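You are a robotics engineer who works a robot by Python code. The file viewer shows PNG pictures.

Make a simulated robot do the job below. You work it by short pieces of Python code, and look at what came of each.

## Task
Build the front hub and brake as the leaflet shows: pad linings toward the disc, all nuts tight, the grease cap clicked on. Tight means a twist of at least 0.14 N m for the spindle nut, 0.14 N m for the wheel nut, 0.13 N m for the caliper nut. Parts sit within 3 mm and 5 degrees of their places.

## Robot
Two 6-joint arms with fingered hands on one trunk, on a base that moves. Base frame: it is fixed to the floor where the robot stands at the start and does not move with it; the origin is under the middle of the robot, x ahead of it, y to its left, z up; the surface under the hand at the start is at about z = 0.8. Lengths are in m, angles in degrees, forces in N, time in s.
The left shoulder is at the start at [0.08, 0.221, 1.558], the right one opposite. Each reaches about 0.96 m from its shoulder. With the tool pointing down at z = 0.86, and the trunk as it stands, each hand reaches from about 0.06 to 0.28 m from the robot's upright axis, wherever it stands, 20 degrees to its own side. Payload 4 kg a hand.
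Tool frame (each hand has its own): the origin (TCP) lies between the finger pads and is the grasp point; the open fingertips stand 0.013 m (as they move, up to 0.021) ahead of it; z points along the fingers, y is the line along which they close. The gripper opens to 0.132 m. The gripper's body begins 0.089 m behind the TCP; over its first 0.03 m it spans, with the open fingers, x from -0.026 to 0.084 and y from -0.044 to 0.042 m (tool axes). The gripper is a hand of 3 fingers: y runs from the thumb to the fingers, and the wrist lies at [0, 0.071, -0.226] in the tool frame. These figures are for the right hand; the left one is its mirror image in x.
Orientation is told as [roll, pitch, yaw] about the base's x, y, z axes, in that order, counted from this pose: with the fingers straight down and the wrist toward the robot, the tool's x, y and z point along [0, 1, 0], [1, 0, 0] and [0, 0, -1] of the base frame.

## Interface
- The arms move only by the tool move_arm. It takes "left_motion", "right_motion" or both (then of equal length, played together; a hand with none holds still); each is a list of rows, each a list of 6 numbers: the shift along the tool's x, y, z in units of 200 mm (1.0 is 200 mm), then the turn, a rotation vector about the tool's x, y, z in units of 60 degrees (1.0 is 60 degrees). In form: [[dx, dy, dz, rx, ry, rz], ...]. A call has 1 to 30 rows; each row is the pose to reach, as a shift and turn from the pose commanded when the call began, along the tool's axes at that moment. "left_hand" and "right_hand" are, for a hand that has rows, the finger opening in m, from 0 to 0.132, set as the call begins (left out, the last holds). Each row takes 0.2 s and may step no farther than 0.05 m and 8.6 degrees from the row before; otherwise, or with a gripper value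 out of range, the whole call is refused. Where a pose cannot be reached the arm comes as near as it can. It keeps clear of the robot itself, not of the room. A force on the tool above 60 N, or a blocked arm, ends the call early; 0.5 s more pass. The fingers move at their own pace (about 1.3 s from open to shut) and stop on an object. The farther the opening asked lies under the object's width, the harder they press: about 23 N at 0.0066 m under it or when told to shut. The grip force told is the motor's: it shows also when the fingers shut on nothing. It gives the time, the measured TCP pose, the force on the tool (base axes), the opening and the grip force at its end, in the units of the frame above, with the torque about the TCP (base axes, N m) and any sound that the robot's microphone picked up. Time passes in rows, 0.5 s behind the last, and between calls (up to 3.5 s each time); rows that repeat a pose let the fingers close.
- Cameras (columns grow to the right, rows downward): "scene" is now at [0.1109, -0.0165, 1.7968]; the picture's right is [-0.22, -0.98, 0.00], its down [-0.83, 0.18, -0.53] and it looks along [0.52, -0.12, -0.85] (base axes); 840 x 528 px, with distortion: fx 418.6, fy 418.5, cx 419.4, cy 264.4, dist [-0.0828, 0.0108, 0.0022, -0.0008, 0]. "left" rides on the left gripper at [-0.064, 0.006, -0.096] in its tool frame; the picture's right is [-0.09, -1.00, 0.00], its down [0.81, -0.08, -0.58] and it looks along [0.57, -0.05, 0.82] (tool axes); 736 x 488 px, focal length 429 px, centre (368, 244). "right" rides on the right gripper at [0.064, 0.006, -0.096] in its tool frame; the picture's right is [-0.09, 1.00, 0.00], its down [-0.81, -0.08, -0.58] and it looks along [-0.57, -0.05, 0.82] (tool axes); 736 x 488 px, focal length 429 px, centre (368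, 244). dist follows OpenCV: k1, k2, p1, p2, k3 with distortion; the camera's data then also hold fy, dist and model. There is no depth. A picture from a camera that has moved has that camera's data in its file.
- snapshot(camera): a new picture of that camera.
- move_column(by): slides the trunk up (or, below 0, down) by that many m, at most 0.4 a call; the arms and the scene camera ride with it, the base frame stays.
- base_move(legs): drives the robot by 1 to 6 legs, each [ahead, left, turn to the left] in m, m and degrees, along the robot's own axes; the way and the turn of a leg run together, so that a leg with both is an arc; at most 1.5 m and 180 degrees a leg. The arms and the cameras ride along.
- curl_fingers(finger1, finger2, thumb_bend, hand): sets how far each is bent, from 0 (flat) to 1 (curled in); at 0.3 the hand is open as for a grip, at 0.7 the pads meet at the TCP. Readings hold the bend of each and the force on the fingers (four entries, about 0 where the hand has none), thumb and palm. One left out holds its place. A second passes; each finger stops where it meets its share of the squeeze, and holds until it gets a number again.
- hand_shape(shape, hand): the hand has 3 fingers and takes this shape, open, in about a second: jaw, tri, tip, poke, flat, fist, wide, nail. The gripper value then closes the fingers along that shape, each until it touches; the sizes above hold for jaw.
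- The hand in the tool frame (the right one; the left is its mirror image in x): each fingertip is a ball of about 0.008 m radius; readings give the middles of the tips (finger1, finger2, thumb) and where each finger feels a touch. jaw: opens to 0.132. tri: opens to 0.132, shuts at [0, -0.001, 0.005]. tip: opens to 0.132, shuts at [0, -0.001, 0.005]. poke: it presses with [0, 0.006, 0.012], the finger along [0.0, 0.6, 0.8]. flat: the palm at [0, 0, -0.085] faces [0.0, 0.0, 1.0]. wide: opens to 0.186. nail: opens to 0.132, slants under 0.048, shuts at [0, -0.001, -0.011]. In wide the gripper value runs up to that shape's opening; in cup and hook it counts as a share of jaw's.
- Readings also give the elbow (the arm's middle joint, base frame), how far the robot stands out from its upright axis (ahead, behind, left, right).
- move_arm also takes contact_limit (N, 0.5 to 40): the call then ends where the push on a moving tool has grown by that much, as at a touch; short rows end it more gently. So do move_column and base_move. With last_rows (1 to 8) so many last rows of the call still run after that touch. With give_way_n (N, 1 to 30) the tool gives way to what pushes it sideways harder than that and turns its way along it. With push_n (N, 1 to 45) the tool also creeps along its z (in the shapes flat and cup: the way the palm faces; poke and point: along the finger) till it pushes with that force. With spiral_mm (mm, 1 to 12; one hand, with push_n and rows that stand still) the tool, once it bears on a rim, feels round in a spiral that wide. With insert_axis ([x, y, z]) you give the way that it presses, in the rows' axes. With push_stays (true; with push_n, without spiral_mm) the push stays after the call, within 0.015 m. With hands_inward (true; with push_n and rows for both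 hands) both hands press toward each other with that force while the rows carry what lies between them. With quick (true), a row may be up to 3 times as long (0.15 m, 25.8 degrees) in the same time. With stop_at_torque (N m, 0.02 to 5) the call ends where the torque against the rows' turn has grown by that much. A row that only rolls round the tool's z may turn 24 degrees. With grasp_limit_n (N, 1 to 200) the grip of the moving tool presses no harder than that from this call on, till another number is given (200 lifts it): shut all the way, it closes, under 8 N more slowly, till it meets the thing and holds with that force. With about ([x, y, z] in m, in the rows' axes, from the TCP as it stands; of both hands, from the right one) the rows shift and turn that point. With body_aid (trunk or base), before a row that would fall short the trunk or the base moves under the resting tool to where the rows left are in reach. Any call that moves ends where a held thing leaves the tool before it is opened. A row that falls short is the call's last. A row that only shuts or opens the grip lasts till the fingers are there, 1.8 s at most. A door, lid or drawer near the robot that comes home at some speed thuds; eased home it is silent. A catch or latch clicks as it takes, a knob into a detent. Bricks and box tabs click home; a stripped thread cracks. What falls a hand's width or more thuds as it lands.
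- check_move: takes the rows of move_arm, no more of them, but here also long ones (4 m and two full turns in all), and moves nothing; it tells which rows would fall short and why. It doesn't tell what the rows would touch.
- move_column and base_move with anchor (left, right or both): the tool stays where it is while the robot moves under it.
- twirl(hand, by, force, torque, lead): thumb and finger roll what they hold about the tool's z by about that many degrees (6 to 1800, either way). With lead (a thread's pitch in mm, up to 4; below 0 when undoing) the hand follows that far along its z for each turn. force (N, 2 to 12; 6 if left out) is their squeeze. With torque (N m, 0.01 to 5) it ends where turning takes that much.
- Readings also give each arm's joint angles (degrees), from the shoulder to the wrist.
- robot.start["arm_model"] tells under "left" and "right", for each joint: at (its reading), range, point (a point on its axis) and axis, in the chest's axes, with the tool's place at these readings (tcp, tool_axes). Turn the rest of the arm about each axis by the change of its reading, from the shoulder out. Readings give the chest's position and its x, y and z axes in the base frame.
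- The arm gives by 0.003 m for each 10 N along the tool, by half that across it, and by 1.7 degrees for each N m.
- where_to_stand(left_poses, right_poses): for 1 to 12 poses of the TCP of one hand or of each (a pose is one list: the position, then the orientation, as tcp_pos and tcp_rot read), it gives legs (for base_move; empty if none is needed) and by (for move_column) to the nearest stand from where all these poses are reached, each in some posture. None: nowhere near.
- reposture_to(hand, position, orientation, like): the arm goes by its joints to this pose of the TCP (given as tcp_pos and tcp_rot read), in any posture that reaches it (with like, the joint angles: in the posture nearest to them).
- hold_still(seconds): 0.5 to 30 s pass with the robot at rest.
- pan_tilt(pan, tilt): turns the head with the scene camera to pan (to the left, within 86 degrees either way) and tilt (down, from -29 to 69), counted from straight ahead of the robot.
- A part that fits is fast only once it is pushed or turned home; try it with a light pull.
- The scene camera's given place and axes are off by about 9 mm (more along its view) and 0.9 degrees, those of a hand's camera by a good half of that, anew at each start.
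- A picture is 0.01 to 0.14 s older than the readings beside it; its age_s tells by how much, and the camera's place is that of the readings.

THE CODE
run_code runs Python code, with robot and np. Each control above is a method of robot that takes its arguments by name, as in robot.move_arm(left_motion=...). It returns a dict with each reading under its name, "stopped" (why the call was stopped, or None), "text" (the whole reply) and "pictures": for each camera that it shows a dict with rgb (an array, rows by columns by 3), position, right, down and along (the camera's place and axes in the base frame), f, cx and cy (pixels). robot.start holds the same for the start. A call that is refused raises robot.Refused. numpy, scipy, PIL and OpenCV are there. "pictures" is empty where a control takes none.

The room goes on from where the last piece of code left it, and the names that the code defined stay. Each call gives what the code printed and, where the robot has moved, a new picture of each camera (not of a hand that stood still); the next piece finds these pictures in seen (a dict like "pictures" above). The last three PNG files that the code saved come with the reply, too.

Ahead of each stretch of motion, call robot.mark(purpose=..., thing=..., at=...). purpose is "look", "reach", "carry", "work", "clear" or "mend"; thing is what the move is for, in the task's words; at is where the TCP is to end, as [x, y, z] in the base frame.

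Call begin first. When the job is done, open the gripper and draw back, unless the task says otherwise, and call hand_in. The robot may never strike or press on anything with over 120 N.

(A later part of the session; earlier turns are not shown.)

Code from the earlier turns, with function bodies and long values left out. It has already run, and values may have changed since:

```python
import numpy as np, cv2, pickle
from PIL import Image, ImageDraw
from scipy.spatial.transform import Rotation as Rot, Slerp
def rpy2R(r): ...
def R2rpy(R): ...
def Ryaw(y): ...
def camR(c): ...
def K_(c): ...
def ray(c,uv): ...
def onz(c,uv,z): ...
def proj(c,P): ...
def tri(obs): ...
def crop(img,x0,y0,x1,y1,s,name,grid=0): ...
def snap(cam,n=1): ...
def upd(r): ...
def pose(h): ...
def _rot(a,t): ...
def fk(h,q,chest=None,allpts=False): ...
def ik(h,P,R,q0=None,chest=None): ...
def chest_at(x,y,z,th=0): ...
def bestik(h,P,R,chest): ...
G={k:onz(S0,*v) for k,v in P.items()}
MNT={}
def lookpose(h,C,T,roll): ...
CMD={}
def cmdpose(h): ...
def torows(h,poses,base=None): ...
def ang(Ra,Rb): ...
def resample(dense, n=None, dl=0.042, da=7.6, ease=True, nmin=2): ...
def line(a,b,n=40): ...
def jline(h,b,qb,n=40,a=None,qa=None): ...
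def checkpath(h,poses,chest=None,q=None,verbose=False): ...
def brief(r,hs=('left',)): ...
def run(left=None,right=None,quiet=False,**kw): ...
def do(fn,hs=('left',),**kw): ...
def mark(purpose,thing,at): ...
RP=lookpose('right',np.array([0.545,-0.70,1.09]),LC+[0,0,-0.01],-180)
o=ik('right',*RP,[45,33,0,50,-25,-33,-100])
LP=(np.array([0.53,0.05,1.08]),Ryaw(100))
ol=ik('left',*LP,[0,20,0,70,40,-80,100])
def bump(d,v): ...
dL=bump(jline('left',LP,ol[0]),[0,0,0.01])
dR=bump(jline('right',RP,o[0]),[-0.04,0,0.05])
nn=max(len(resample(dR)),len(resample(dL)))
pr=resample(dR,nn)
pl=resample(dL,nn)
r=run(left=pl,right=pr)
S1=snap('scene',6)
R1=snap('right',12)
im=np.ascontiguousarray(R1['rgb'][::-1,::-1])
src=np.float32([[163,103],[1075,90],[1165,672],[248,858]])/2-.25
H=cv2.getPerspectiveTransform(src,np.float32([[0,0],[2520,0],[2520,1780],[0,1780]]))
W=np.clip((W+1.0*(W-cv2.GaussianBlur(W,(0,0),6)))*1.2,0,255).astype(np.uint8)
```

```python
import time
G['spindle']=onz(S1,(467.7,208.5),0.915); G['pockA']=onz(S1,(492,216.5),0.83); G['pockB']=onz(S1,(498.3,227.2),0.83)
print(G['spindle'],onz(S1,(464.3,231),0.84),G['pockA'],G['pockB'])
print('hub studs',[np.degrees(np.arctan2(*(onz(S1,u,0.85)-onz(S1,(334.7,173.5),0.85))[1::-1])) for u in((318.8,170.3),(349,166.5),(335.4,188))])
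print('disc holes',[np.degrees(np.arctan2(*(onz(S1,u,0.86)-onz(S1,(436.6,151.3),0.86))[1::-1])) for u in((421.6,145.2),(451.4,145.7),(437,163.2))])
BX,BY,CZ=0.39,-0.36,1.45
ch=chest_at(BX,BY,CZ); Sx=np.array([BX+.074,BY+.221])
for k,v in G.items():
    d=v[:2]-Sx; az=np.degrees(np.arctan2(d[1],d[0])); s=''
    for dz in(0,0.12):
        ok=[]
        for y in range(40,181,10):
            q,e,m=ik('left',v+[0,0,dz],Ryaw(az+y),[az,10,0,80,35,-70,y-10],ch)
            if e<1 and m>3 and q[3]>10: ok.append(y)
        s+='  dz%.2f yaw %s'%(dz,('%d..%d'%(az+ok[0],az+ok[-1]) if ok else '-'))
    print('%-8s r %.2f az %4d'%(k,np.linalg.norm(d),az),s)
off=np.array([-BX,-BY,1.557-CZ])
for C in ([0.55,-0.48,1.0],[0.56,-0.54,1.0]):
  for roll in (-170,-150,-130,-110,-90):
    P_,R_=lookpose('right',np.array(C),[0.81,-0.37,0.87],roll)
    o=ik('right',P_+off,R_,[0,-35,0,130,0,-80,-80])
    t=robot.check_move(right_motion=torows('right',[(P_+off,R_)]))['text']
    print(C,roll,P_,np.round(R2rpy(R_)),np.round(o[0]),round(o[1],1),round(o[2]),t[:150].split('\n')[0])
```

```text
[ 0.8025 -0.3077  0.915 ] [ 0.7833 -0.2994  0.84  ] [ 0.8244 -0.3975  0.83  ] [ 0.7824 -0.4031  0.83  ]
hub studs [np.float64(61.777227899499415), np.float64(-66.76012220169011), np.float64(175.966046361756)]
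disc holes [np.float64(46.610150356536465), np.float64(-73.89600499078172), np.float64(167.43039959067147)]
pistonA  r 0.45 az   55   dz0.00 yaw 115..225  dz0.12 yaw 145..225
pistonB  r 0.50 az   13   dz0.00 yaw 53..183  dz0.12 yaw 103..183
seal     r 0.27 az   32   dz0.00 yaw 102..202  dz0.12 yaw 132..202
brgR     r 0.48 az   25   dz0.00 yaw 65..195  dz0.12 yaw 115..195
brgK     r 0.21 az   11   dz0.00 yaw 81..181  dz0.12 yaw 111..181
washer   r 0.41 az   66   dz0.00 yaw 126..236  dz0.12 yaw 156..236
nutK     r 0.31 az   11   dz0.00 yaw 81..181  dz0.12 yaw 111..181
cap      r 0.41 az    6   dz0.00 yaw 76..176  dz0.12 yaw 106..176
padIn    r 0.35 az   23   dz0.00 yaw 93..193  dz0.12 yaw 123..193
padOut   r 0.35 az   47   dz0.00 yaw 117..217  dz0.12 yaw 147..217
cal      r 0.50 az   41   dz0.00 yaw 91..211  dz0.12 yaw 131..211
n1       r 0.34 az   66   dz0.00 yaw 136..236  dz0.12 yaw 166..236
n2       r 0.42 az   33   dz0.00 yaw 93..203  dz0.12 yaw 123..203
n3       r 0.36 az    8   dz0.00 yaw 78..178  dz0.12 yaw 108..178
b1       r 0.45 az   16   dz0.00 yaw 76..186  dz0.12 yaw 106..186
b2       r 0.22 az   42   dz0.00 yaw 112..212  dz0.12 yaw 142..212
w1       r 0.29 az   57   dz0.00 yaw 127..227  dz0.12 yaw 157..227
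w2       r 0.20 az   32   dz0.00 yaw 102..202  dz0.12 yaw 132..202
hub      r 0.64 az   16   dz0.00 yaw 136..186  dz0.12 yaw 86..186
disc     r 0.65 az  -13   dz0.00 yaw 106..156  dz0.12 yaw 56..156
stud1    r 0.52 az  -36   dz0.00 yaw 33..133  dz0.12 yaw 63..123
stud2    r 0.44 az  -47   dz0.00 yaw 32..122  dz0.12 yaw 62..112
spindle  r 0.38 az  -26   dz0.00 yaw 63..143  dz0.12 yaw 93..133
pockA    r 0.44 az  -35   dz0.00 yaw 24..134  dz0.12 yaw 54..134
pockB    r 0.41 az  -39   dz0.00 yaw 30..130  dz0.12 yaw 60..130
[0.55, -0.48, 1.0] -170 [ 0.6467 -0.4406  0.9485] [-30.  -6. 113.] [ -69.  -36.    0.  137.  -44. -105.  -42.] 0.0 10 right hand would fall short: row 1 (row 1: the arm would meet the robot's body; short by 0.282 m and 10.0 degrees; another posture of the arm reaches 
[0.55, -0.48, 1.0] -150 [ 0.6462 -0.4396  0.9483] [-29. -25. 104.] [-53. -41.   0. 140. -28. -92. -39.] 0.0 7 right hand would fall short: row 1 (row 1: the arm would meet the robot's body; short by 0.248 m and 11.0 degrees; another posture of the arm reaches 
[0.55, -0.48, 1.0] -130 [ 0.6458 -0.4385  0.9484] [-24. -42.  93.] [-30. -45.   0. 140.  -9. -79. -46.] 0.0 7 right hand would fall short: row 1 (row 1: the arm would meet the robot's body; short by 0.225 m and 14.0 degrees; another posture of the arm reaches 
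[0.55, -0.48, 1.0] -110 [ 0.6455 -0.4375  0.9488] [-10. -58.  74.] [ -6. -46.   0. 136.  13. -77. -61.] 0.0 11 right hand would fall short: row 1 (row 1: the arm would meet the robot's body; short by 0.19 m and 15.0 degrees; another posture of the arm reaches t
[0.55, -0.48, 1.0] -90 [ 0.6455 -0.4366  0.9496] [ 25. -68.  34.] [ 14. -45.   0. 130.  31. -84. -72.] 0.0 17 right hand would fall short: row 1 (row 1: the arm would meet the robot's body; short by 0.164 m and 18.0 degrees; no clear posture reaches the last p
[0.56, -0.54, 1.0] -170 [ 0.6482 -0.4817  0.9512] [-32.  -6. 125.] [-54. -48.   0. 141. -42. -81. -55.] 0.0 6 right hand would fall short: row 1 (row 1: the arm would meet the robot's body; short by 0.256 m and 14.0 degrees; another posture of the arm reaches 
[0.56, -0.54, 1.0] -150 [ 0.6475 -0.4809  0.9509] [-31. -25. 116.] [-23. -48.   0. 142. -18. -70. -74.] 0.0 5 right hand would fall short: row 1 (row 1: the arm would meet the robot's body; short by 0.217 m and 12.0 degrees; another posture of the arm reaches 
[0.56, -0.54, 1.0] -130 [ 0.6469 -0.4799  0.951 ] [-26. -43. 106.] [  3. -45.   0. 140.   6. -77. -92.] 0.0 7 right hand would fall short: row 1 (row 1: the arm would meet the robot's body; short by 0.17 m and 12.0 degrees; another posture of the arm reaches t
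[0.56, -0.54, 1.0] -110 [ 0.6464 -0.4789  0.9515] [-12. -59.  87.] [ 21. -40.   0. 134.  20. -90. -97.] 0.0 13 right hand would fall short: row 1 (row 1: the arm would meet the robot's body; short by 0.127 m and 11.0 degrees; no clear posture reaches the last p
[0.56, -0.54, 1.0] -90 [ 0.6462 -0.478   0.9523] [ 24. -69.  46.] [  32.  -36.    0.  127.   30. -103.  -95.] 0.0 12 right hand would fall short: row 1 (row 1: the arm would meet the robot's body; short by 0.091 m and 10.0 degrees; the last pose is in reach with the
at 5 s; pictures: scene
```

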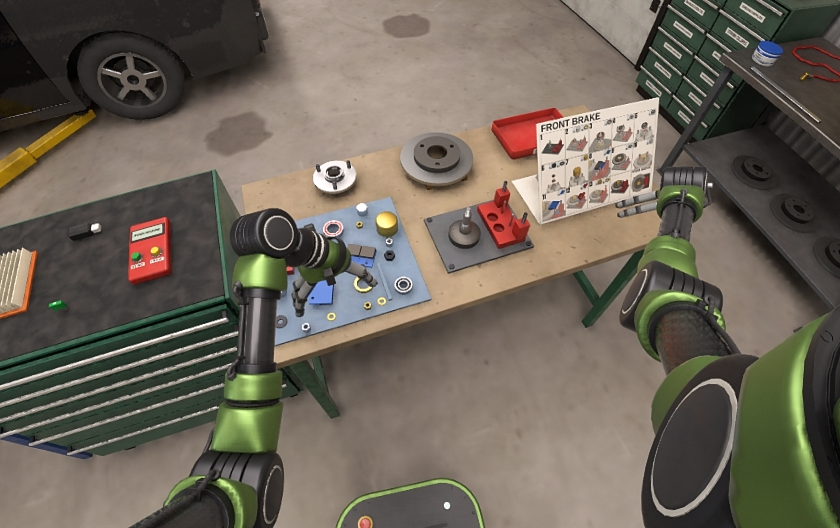

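```python
BX,BY,CZ=0.385,-0.35,1.45
off=np.array([-BX,-BY,1.557-CZ])
res=[]
for C in ([0.57,-0.50,0.93],[0.57,-0.56,0.93],[0.58,-0.62,0.95],[0.56,-0.56,0.88],[0.6,-0.66,1.0]):
  for roll in (-200,-180,-160,-140,-120,-100):
    P_,R_=lookpose('right',np.array(C),[0.81,-0.36,0.87],roll)
    o=ik('right',P_+off,R_,[0,-35,0,130,0,-80,-100])
    if o[1]>1: continue
    ps=resample(jline('right',(P_+off,R_),o[0]),12)
    t=robot.check_move(right_motion=torows('right',ps))['text']
    print(C,roll,P_,np.round(R2rpy(R_)),np.round(o[0]),round(o[2]),t[:130].split('\n')[0])
```

```text
[0.57, -0.5, 0.93] -200 [ 0.6693 -0.4453  0.9035] [-40.  23. 129.] [ -86.  -37.    0.  117.  -70. -103.  -38.] 12 every row is in reach
[0.57, -0.5, 0.93] -180 [ 0.6687 -0.4446  0.9027] [-43.   3. 124.] [-73. -42.   0. 124. -58. -88. -31.] 23 every row is in reach
[0.57, -0.5, 0.93] -160 [ 0.6681 -0.4438  0.9022] [-43. -16. 120.] [-50. -46.   0. 128. -43. -65. -36.] 19 every row is in reach
[0.57, -0.5, 0.93] -140 [ 0.6675 -0.4428  0.9022] [-42. -36. 115.] [-20. -46.   0. 129. -11. -50. -65.] 18 every row is in reach
[0.57, -0.5, 0.93] -120 [ 0.667  -0.4418  0.9024] [-38. -55. 108.] [  6. -43.   0. 125.  21. -60. -92.] 22 every row is in reach
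[0.57, -0.5, 0.93] -100 [ 0.6666 -0.4409  0.9031] [-21. -73.  88.] [ 22. -39.   0. 118.  35. -76. -99.] 27 right hand would fall short: row 10, 11, 12 (row 10: the arm would meet the robot's body; short by 0.047 m and 5.0 degrees; no cle
[0.57, -0.56, 0.93] -200 [ 0.6593 -0.4892  0.9061] [-42.  23. 138.] [-92. -48.   0. 121. -71. -97. -30.] 15 every row is in reach
[0.57, -0.56, 0.93] -180 [ 0.6586 -0.4886  0.9053] [-44.   4. 134.] [-53. -53.   0. 127. -63. -58. -36.] 13 every row is in reach
[0.57, -0.56, 0.93] -160 [ 0.6579 -0.4879  0.9048] [-45. -16. 130.] [  -2.  -51.    0.  130.   -4.  -33. -104.] 15 every row is in reach
[0.57, -0.56, 0.93] -140 [ 0.6571 -0.487   0.9048] [-44. -36. 126.] [  22.  -45.    0.  128.   24.  -57. -129.] 19 right hand would fall short: row 9, 10, 11, 12 (row 9: the arm would meet the robot's body; short by 0.018 m and 1.0 degrees; no c
[0.57, -0.56, 0.93] -120 [ 0.6564 -0.4861  0.9051] [-40. -55. 119.] [  32.  -38.    0.  123.   30.  -78. -126.] 24 right hand would fall short: row 10, 11, 12 (row 10: the arm would meet the robot's body; short by 0.038 m and 3.0 degrees; no cle
[0.57, -0.56, 0.93] -100 [ 0.6559 -0.4853  0.9057] [-25. -74. 102.] [  38.  -32.    0.  115.   34.  -93. -119.] 22 right hand would fall short: row 11, 12 (row 11: the arm would meet the robot's body; short by 0.038 m and 4.0 degrees; no clear p
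[0.58, -0.62, 0.95] -200 [ 0.6569 -0.5372  0.922 ] [-40.  23. 147.] [  73.  -57.    0.  126. -101.   67.  -68.] 9 every row is in reach
[0.58, -0.62, 0.95] -160 [ 0.6553 -0.5362  0.9207] [-42. -16. 138.] [  40.  -46.    0.  132.   36.  -58. -168.] 4 right hand would fall short: row 9, 10, 11, 12 (row 9: the arm would meet the robot's body; short by 0.019 m and 2.0 degrees; no c
[0.58, -0.62, 0.95] -140 [ 0.6544 -0.5354  0.9206] [-41. -35. 133.] [  40.  -38.    0.  129.   29.  -77. -150.] 18 right hand would fall short: row 10, 11, 12 (row 10: the arm would meet the robot's body; short by 0.035 m and 3.0 degrees; no cle
[0.58, -0.62, 0.95] -120 [ 0.6536 -0.5346  0.9209] [-37. -55. 125.] [  42.  -30.    0.  122.   28.  -94. -138.] 21 right hand would fall short: row 11, 12 (row 11: the arm would meet the robot's body; short by 0.022 m and 2.0 degrees; no clear p
[0.58, -0.62, 0.95] -100 [ 0.653  -0.5339  0.9215] [-19. -73. 104.] [  44.  -24.    0.  114.   30. -107. -127.] 8 every row is in reach
[0.56, -0.56, 0.88] -200 [ 0.6525 -0.4895  0.8744] [-52.  24. 133.] [ 66. -58.   0. 109. -75.  58. -84.] 8 right hand would fall short: row 8, 9, 10, 11, 12 (row 8: the arm would meet the robot's body; short by 0.029 m and 2.0 degrees; n
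[0.56, -0.56, 0.88] -160 [ 0.6513 -0.4881  0.8731] [-54. -16. 131.] [  22.  -51.    0.  119.   49.  -26. -163.] 9 right hand would fall short: row 9, 10, 11, 12 (row 9: the arm would meet the robot's body; short by 0.035 m and 2.0 degrees; no c
[0.56, -0.56, 0.88] -140 [ 0.6506 -0.4872  0.873 ] [-55. -36. 131.] [  40.  -45.    0.  118.   44.  -56. -156.] 16 right hand would fall short: row 9, 10, 11, 12 (row 9: the arm would meet the robot's body; short by 0.006 m and 0.0 degrees; no c
[0.56, -0.56, 0.88] -120 [ 0.6499 -0.4863  0.8733] [-56. -56. 131.] [  44.  -37.    0.  112.   41.  -75. -143.] 29 right hand would fall short: row 10, 11, 12 (row 10: the arm would meet the robot's body; short by 0.032 m and 3.0 degrees; no cle
[0.56, -0.56, 0.88] -100 [ 0.6493 -0.4855  0.874 ] [-60. -76. 134.] [  46.  -30.    0.  103.   41.  -90. -133.] 25 right hand would fall short: row 11, 12 (row 11: the arm would meet the robot's body; short by 0.028 m and 3.0 degrees; the last p
[0.6, -0.66, 1.0] -160 [ 0.663  -0.5715  0.958 ] [-36. -16. 143.] [  41.  -39.    0.  138.   29.  -74. -168.] 4 right hand would fall short: row 10, 11, 12 (row 10: the arm would meet the robot's body; short by 0.042 m and 4.0 degrees; no cle
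[0.6, -0.66, 1.0] -140 [ 0.662  -0.5709  0.9579] [-33. -35. 135.] [  40.  -30.    0.  134.   24.  -91. -151.] 13 right hand would fall short: row 11, 12 (row 11: the arm would meet the robot's body; short by 0.02 m and 2.0 degrees; no clear po
[0.6, -0.66, 1.0] -120 [ 0.6611 -0.5702  0.9582] [-26. -53. 123.] [  40.  -22.    0.  127.   22. -106. -138.] 9 every row is in reach
at 5 s; pictures: scene
```

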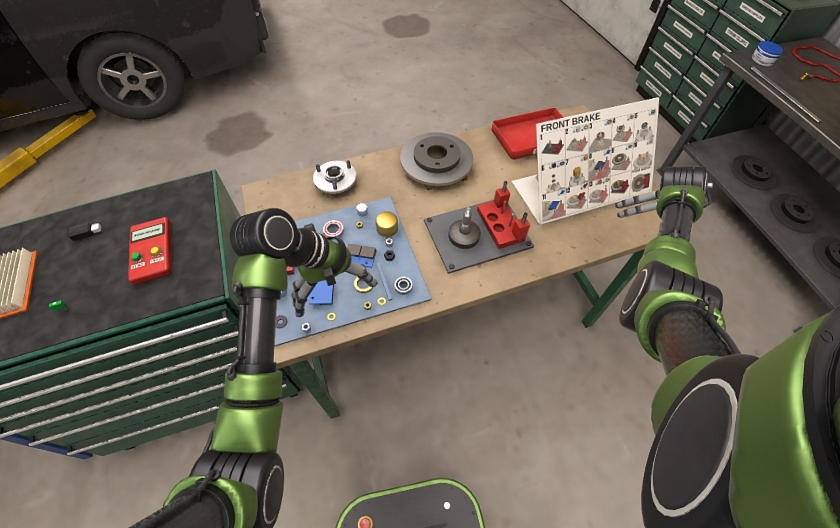

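```python
P_,R_=lookpose('right',np.array([0.555,-0.50,0.935]),[0.81,-0.36,0.88],-160)
o=ik('right',P_+off,R_,[-50,-46,0,128,-43,-65,-36]); print(o)
ps=resample(jline('right',(P_+off,R_),o[0]))
print(checkpath('right',ps,verbose=True))
t=robot.check_move(right_motion=torows('right',ps))['text'];print(t)
if t.startswith('every') and min(p[2] for p,_ in ps)>0.95:
    mark('clear','leaflet',P_+off)
    run(right=ps)
    mark('reach','parts and fixture on the bench',pose('left')[0]+[BX,BY,0])
    r=do('base_move',legs=[[BX,BY,0]]); CMD.clear()
    print(r['robot x, y, heading'],r['chest position'],r['stands out'])
    S2=snap('scene',2);L2=snap('left',4);R2=snap('right',3); L2['tcp']=pose('left'); R2['tcp']=pose('right')
```

```text
(array([-60.0383, -47.6174,   0.    , 129.5928, -45.6529, -71.7235, -25.4927]), np.float64(1.9716514509674673e-12), np.float64(17.40724555752189))
[ 0.655  -0.6948  1.0286] [-29.   2.  88.] [  40.   41.    0.   42.  -28.  -40. -103.] 0.0
[ 0.6681 -0.6571  1.0156] [-29.   1.  89.] [  37.   39.    0.   45.  -29.  -41. -100.] 0.0
[ 0.6786 -0.6186  1.003 ] [-30.   0.  90.] [ 34.  36.   0.  47. -29. -42. -98.] 0.0
[ 0.6862 -0.5792  0.9909] [-30.  -1.  91.] [ 31.  33.   0.  50. -30. -43. -96.] 0.0
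[ 0.6908 -0.5392  0.9793] [-31.  -2.  92.] [ 27.  30.   0.  53. -30. -44. -93.] 0.0
[ 0.6925 -0.4988  0.9682] [-31.  -3.  93.] [ 24.  27.   0.  56. -31. -45. -91.] 0.0
[ 0.6912 -0.4583  0.9576] [-31.  -4.  94.] [ 21.  24.   0.  59. -31. -46. -88.] 0.0
[ 0.6865 -0.4179  0.9478] [-32.  -4.  95.] [ 17.  21.   0.  62. -32. -47. -86.] 0.0
[ 0.6784 -0.3778  0.9388] [-32.  -5.  97.] [ 14.  18.   0.  65. -32. -49. -83.] 0.0
[ 0.6671 -0.3382  0.9305] [-33.  -6.  98.] [ 10.  15.   0.  68. -33. -50. -80.] 0.0
[ 0.652  -0.2998  0.9233] [-33.  -7.  99.] [  6.  11.   0.  72. -34. -51. -77.] 0.0
[ 0.6337 -0.2627  0.9172] [-34.  -8. 100.] [  2.   8.   0.  75. -34. -52. -74.] 0.0
[ 0.6115 -0.2275  0.9124] [-34.  -9. 101.] [ -2.   4.   0.  79. -35. -54. -71.] 0.0
[ 0.586  -0.1944  0.909 ] [-35.  -9. 103.] [ -6.   0.   0.  83. -36. -55. -68.] 0.0
[ 0.5572 -0.1641  0.9074] [-35. -10. 104.] [-11.  -4.   0.  87. -37. -56. -64.] 0.0
[ 0.5249 -0.1374  0.9079] [-36. -11. 105.] [-15.  -8.   0.  91. -37. -58. -61.] 0.0
[ 0.4899 -0.1146  0.9108] [-36. -12. 107.] [-20. -12.   0.  95. -38. -59. -57.] 0.0
[ 0.4526 -0.0966  0.9166] [-37. -12. 108.] [-26. -17.   0. 100. -39. -61. -52.] 0.0
[ 0.4137 -0.0841  0.926 ] [-38. -13. 110.] [-31. -22.   0. 105. -40. -63. -48.] 0.0
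[ 0.3747 -0.0777  0.9396] [-39. -14. 112.] [-38. -28.   0. 110. -42. -65. -43.] 0.0
[ 0.3371 -0.0774  0.9579] [-41. -14. 114.] [-44. -34.   0. 116. -43. -67. -38.] 0.0
[ 0.3032 -0.0832  0.9817] [-42. -15. 116.] [-51. -40.   0. 122. -44. -69. -32.] 0.0
[ 0.2801 -0.0912  1.0045] [-44. -16. 118.] [-57. -45.   0. 127. -45. -71. -28.] 0.0
[ 0.2701 -0.096   1.0172] [-45. -16. 119.] [-60. -48.   0. 130. -46. -72. -25.] 0.0
{'err': np.float64(0.0), 'margin': np.float64(17.4), 'jump': np.float64(6.9), 'elbow': 42, 'q': array([-60., -48.,   0., 130., -46., -72., -25.])}
every row is in reach
right fingertips at the last pose, as now bent (base frame): [[0.229, -0.034, 1.027], [0.246, -0.03, 1.043], [0.306, -0.158, 0.995]]
at 5 s; pictures: scene
```

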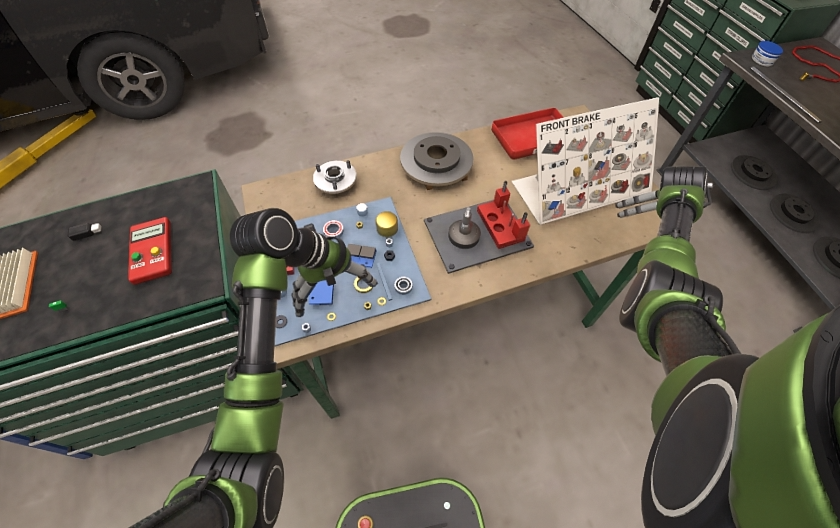

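```python
ps=resample(line(cmdpose('right'),(P_+off,R_)))
cp=checkpath('right',ps,verbose=True);print(cp)
t=robot.check_move(right_motion=torows('right',ps))['text'];print(t)
if t.startswith('every') and cp['err']<1 and cp['jump']<20:
    mark('clear','leaflet',P_+off)
    run(right=ps)
    mark('reach','parts and fixture on the bench',pose('left')[0]+[BX,BY,0])
    r=do('base_move',legs=[[BX,BY,0]]); CMD.clear()
    print(r['robot x, y, heading'],r['chest position'],r['stands out'])
    S2=snap('scene',2);L2=snap('left',4);R2=snap('right',3); L2['tcp']=pose('left'); R2['tcp']=pose('right')
```

```text
[ 0.6353 -0.6959  1.0353] [-29.   2.  88.] [  41.   37.    0.   51.  -24.  -43. -108.] 0.0
[ 0.6141 -0.661   1.0342] [-29.   1.  90.] [  41.   29.    0.   64.  -20.  -48. -113.] 0.0
[ 0.5928 -0.6262  1.0332] [-30.  -1.  91.] [  40.   23.    0.   74.  -16.  -52. -115.] 0.0
[ 0.5716 -0.5913  1.0321] [-31.  -2.  93.] [  40.   16.    0.   83.  -14.  -54. -118.] 0.0
[ 0.5504 -0.5564  1.0311] [-32.  -3.  95.] [  39.   11.    0.   91.  -11.  -56. -119.] 0.0
[ 0.5291 -0.5215  1.03  ] [-32.  -4.  96.] [  38.    5.    0.   98.   -9.  -57. -120.] 0.0
[ 0.5079 -0.4866  1.0289] [-33.  -5.  98.] [  37.   -0.    0.  104.   -7.  -58. -121.] 0.0
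[ 0.4867 -0.4518  1.0279] [-34.  -6. 100.] [  36.   -6.    0.  109.   -6.  -58. -121.] 0.0
[ 0.4654 -0.4169  1.0268] [-35.  -8. 102.] [  35.  -11.    0.  114.   -4.  -58. -121.] 0.0
[ 0.4442 -0.382   1.0258] [-36.  -9. 103.] [  33.  -17.    0.  118.   -3.  -57. -120.] 0.0
[ 0.423  -0.3471  1.0247] [-37. -10. 105.] [  31.  -22.    0.  122.   -3.  -55. -119.] 0.0
[ 0.4018 -0.3123  1.0237] [-38. -11. 107.] [  28.  -28.    0.  125.   -3.  -53. -117.] 0.0
[ 0.3805 -0.2774  1.0226] [-39. -12. 109.] [  23.  -33.    0.  127.   -4.  -50. -113.] 0.0
[ 0.3593 -0.2425  1.0216] [-40. -13. 111.] [  17.  -38.    0.  129.   -7.  -47. -106.] 0.0
[ 0.3381 -0.2076  1.0205] [-41. -13. 113.] [  7. -43.   0. 130. -14. -45. -94.] 0.0
[ 0.3168 -0.1727  1.0195] [-42. -14. 115.] [ -8. -47.   0. 131. -26. -46. -74.] 0.0
[ 0.2956 -0.1379  1.0184] [-43. -15. 116.] [-30. -49.   0. 131. -39. -54. -50.] 0.0
[ 0.2786 -0.11    1.0176] [-44. -16. 118.] [-51. -48.   0. 130. -44. -66. -32.] 0.0
[ 0.2701 -0.096   1.0172] [-45. -16. 119.] [-60. -48.   0. 130. -46. -72. -25.] 0.0
{'err': np.float64(0.0), 'margin': np.float64(16.2), 'jump': np.float64(24.8), 'elbow': 51, 'q': array([-60., -48.,   0., 130., -46., -72., -25.])}
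right hand would fall short: row 12, 13, 14, 15, 16, 17, 18, 19 (row 12: the arm would meet the robot's body; short by 0.019 m and 1.0 degrees; another posture of the arm reaches the last pose; with body_aid the robot looks for a place from which the rows are in reach)
right fingertips at the last pose, as now bent (base frame): [[0.229, -0.034, 1.027], [0.246, -0.03, 1.043], [0.306, -0.158, 0.995]]
at 5 s; pictures: scene
```

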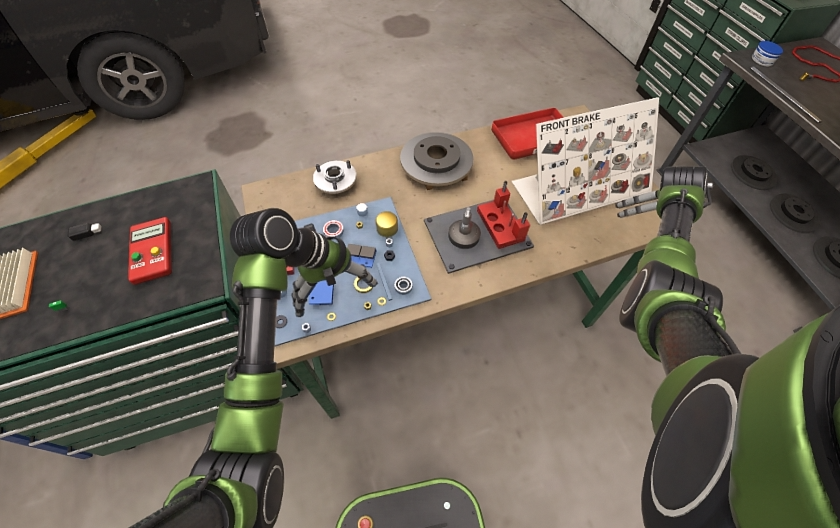

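```python
da=jline('right',(P_+off,R_),o[0]); db=line(cmdpose('right'),(P_+off,R_))
for w in (0.4,0.6,0.8):
    d=[(np.r_[(a[0]*w+b[0]*(1-w))[:2],b[0][2]],a[1]) for a,b in zip(da,db)]
    ps=resample(d)
    cp=checkpath('right',ps);print(w,cp)
    t=robot.check_move(right_motion=torows('right',ps))['text'];print(t)
    dmin=min(np.linalg.norm(p[:2]-pose('left')[0][:2]) for p,_ in ps);print(dmin)
    if t.startswith('every') and cp['err']<1 and cp['jump']<15 and dmin>0.21:
        mark('clear','leaflet',P_+off)
        run(right=ps)
        mark('reach','parts and fixture on the bench',pose('left')[0]+[BX,BY,0])
        r=do('base_move',legs=[[BX,BY,0]]); CMD.clear()
        print(r['robot x, y, heading'],r['chest position'],r['stands out'])
        S2=snap('scene',2);L2=snap('left',4);R2=snap('right',3); L2['tcp']=pose('left'); R2['tcp']=pose('right')
        break
```

```text
0.4 {'err': np.float64(0.0), 'margin': np.float64(16.6), 'jump': np.float64(16.9), 'elbow': 48, 'q': array([-60., -48.,   0., 130., -46., -72., -25.])}
every row is in reach
right fingertips at the last pose, as now bent (base frame): [[0.229, -0.034, 1.027], [0.246, -0.03, 1.043], [0.306, -0.158, 0.995]]
0.2785900159900136
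0.6 {'err': np.float64(0.0), 'margin': np.float64(17.1), 'jump': np.float64(13.8), 'elbow': 46, 'q': array([-60., -48.,   0., 130., -46., -72., -25.])}
every row is in reach
right fingertips at the last pose, as now bent (base frame): [[0.229, -0.034, 1.027], [0.246, -0.03, 1.043], [0.306, -0.158, 0.995]]
0.2477532817985957
t=10.3 stopped=None
 right pos [0.27, -0.0969, 1.0157] rot [-44.7, -15.9, 119.1] F [0.8, 0.8, -0.6] T [0.02, -0.03, -0.01] open 0.1320 grip 0.1
 right joints allow a turn about the tool's z of: [140.0, -70.0]
t=13.8 stopped=None
 left pos [0.9139, -0.2874, 1.0803] rot [0.1, -0.2, 100.4] F [-0.5, -0.3, 0.9] T [0.03, -0.04, 0.03] open 0.1319 grip 0.0
[0.3824, -0.3407, 0.2] [0.3864, -0.3428, 1.5578] [0.619, 0.29, 0.305, 0.526]
at 14 s; pictures: scene, right, left
```

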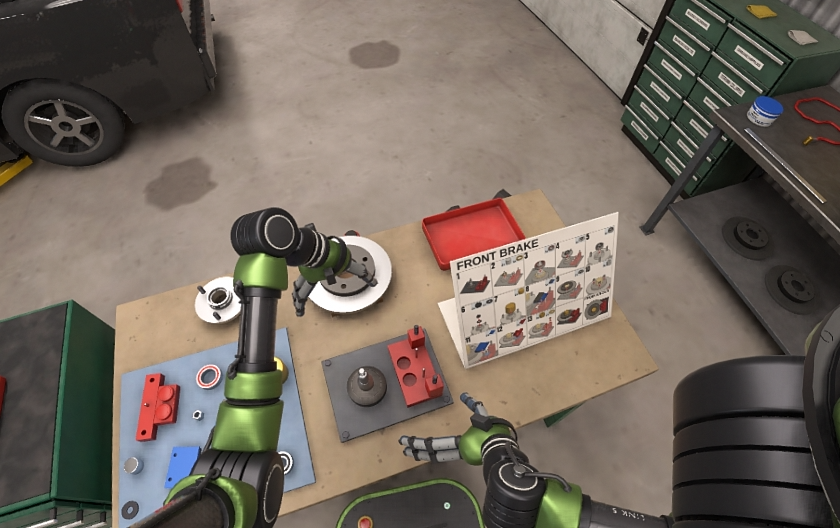

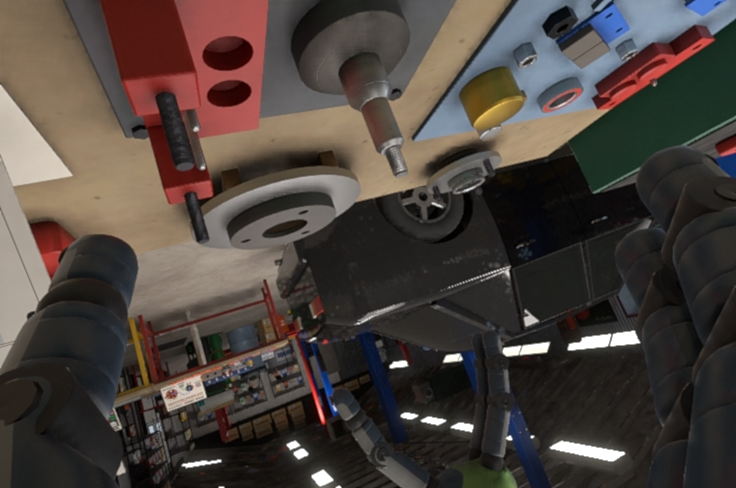

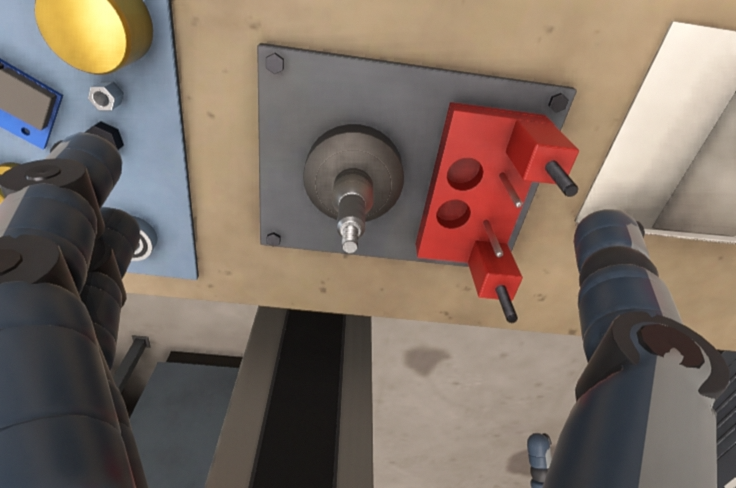

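```python
def shot(cam,n=4):
    c=snap(cam,n)
    if cam!='scene': c['tcp']=pose(cam)
    c['cam']=cam
    return c
L2['cam']='left';R2['cam']='right'
mark('reach','parts and fixture on the bench',pose('left')[0]+[0,0,-0.10])
r=do('move_column',hs=('left','right'),by=-0.10); CMD.clear()
r=do('pan_tilt',pan=12,tilt=68)
S3=shot('scene',6);L3=shot('left');R3=shot('right')
print(r['chest position'])
for c in (L2,L3):
    p,R=c['tcp']; print(R.T@(c['position']-p), Rot.from_matrix(MNT['left'][1].T@R.T@camR(c)).as_rotvec()*57.3)
```

```text
t=15.5 stopped=None
 left pos [0.914, -0.2862, 0.9805] rot [0.0, -0.1, 100.5] F [1.1, 0.8, -0.1] T [-0.02, 0.01, 0.01] open 0.1319 grip 0.1
 right pos [0.6544, -0.4358, 0.9144] rot [-44.7, -15.8, 119.3] F [0.0, -0.4, -0.4] T [0.02, -0.01, -0.01] open 0.1320 grip 0.0
t=16.8 stopped=None
 left pos [0.9142, -0.2874, 0.9802] rot [0.0, -0.1, 100.4] F [-0.2, -0.2, 0.8] T [0.02, 0.01, 0.02] open 0.1319 grip 0.1
[0.3855, -0.3406, 1.4573]
[-0.0638  0.0055 -0.0967] [ 0.2113  0.0438 -0.0317]
[-0.0639  0.0065 -0.0972] [ 0.1124 -0.0841 -0.0188]
at 17 s; pictures: scene, right, left
```

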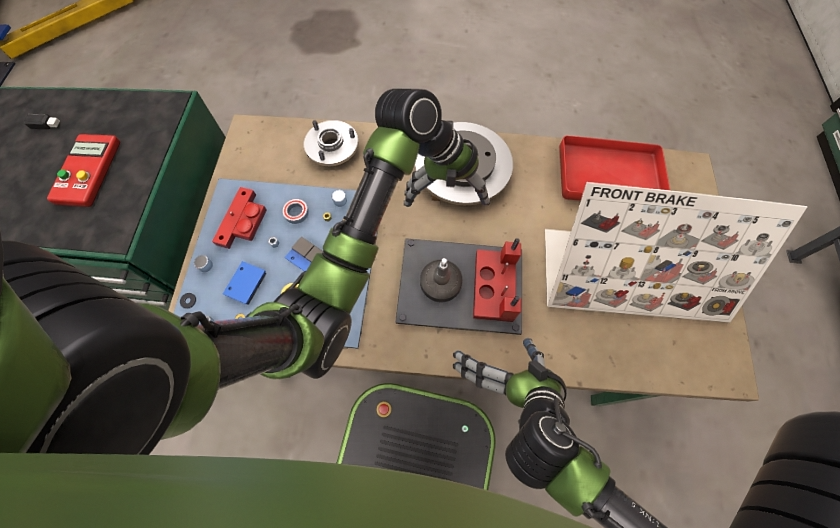

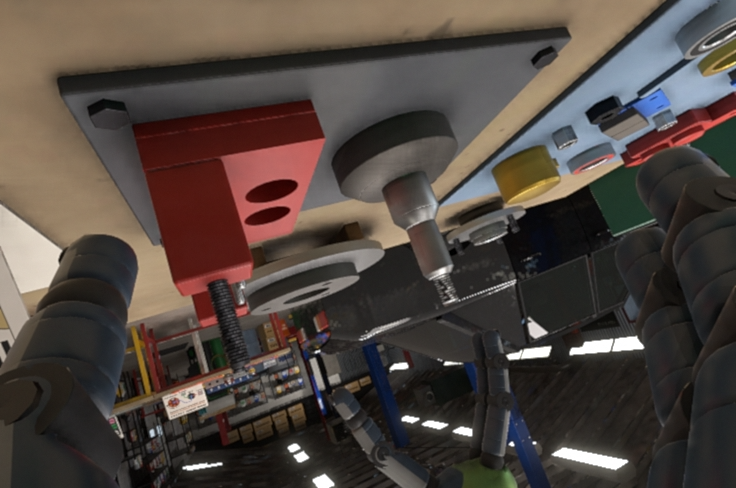

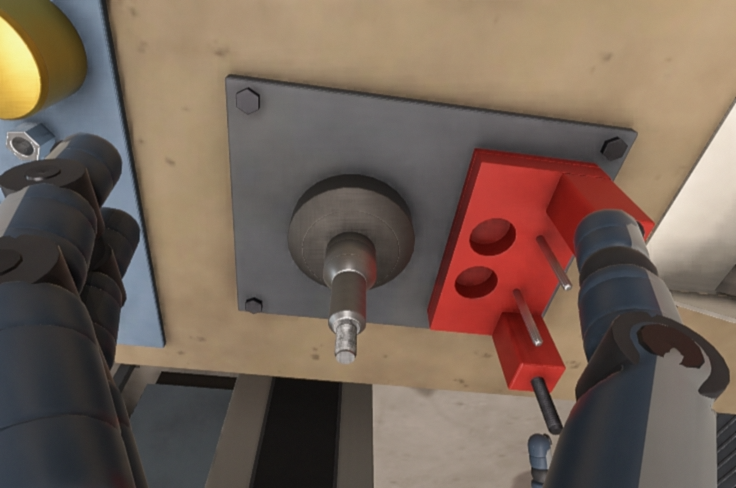

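```python
def gam(img,g=0.7): return (255*(img/255.)**g).astype(np.uint8)
crop(gam(L2['rgb']),245,30,595,335,4,'a.png',20)
crop(gam(L3['rgb']),210,60,660,445,3.4,'b.png',20)
crop(gam(R3['rgb']),50,15,590,390,3,'c.png',20)
for c in (L2,L3,R2,R3): print(c['position'],c['tcp'][0])
```

```text
[ 0.9759 -0.2708  1.1769] [ 0.9139 -0.2874  1.0803]
[ 0.9759 -0.2696  1.0774] [ 0.9142 -0.2874  0.9802]
[ 0.5571 -0.4921  1.0401] [ 0.6553 -0.4372  1.016 ]
[ 0.5558 -0.4915  0.9394] [ 0.6532 -0.4359  0.9148]
at 17 s; pictures: a.png, b.png, c.png
```

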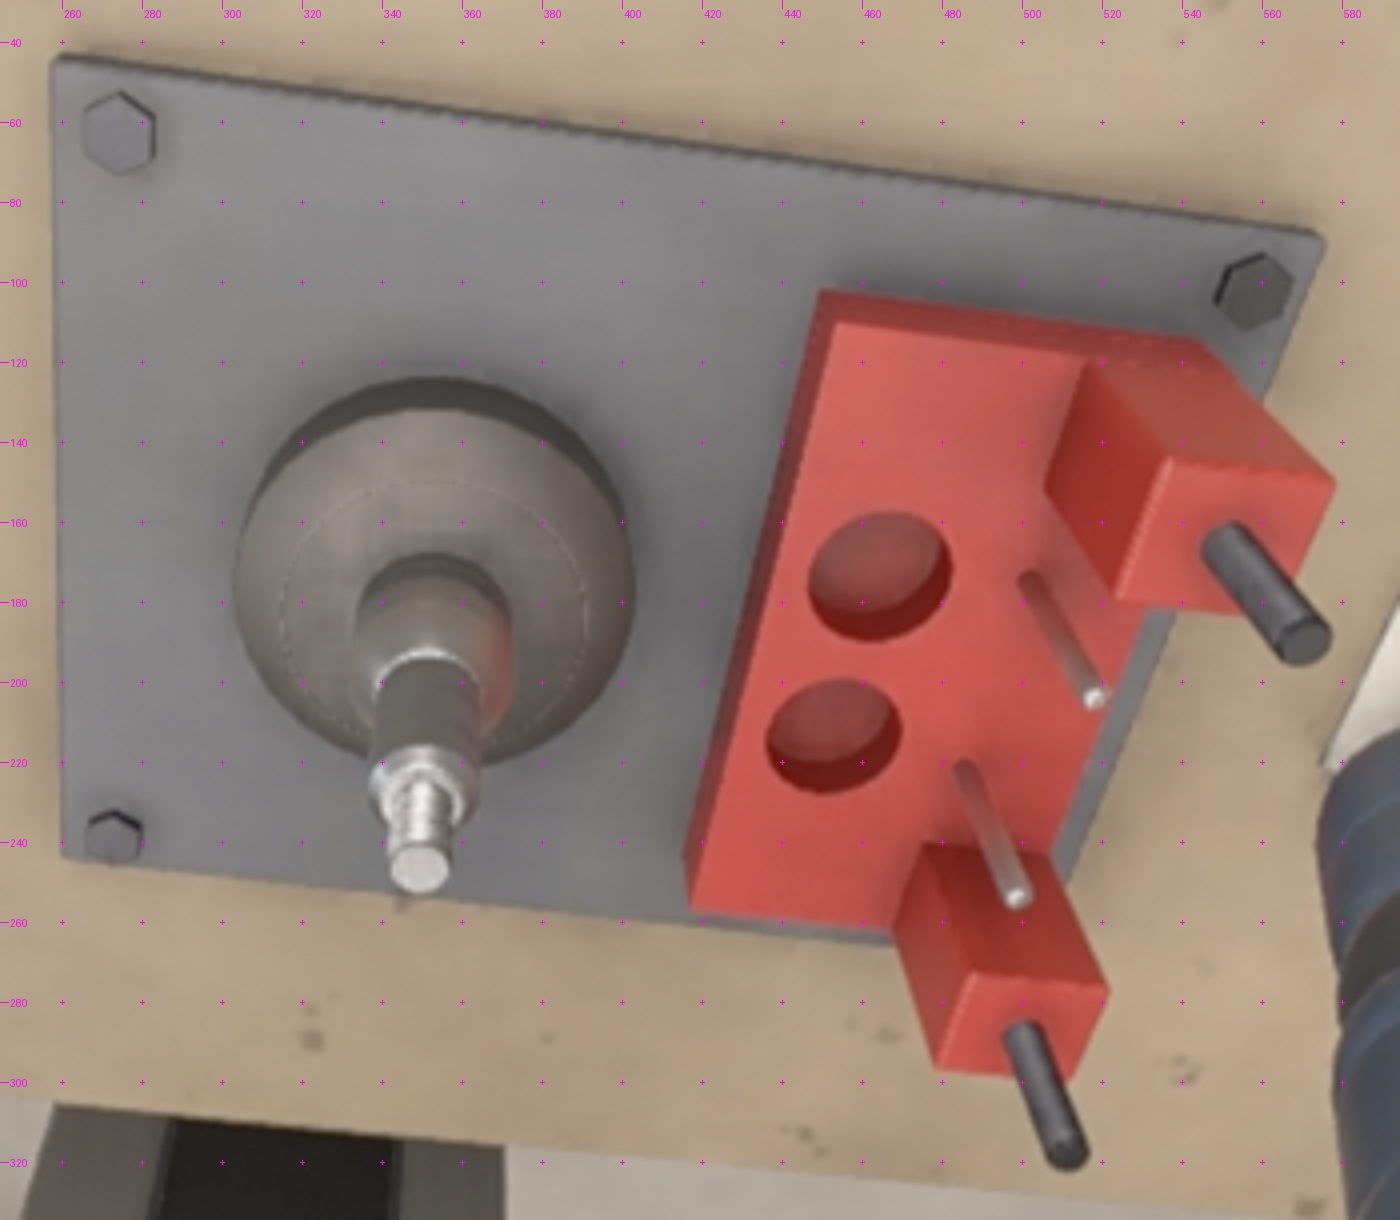

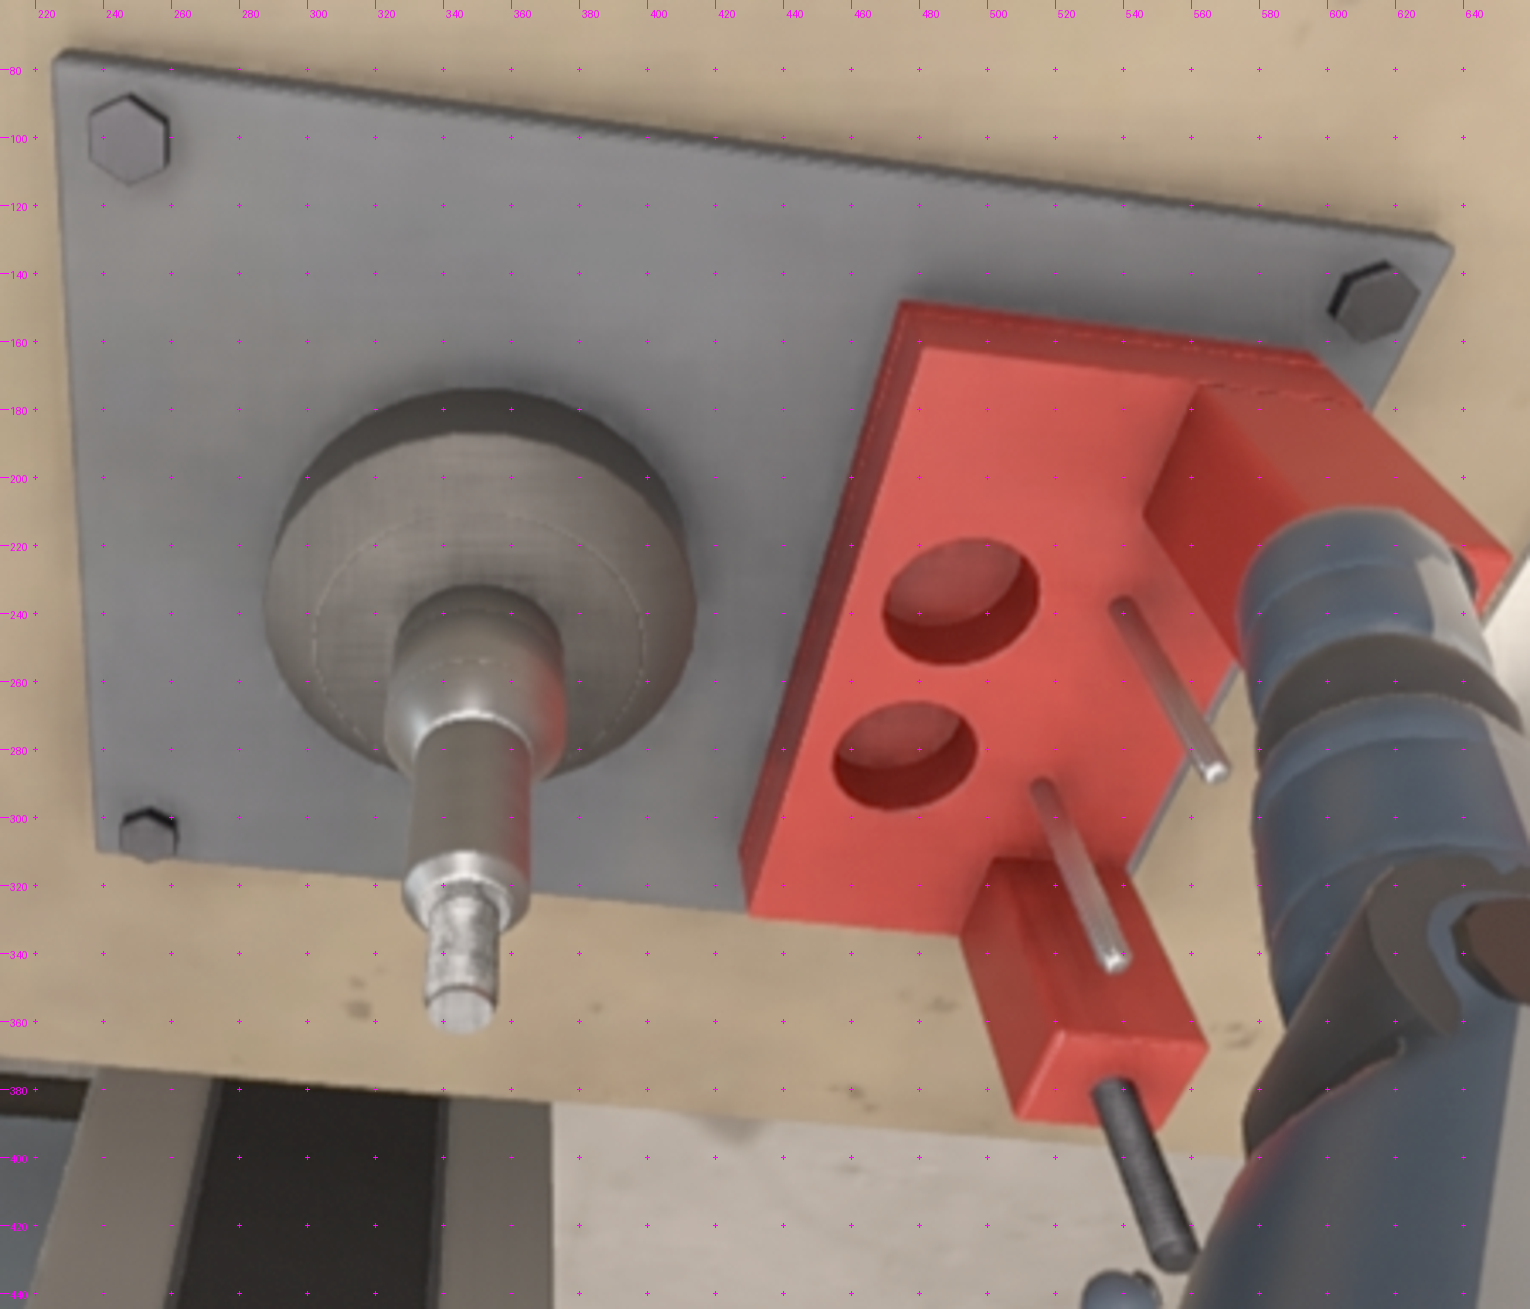

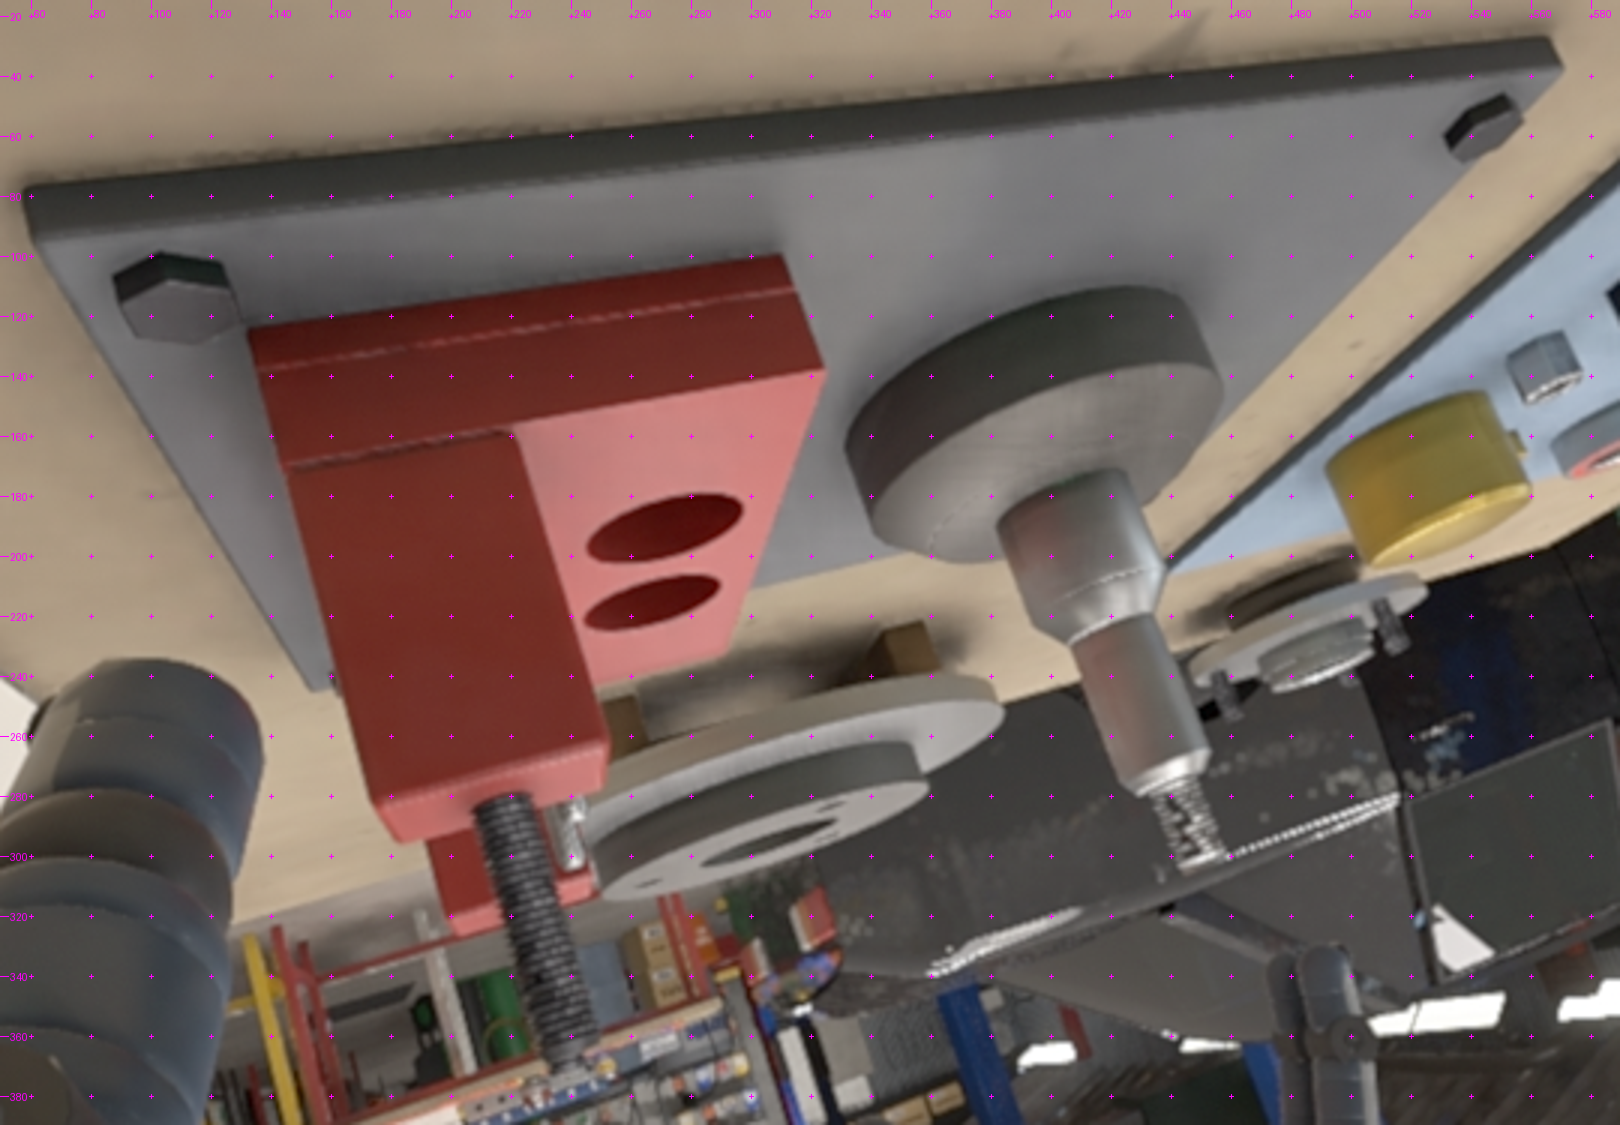

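```python
crop(gam(R2['rgb']),110,0,430,255,4.5,'a.png',20)
crop(gam(S3['rgb']),385,228,535,343,9,'b.png',10)
crop(gam(S2['rgb']),312,315,462,450,9,'c.png',10)
```

```text
at 17 s; pictures: a.png, b.png, c.png
```

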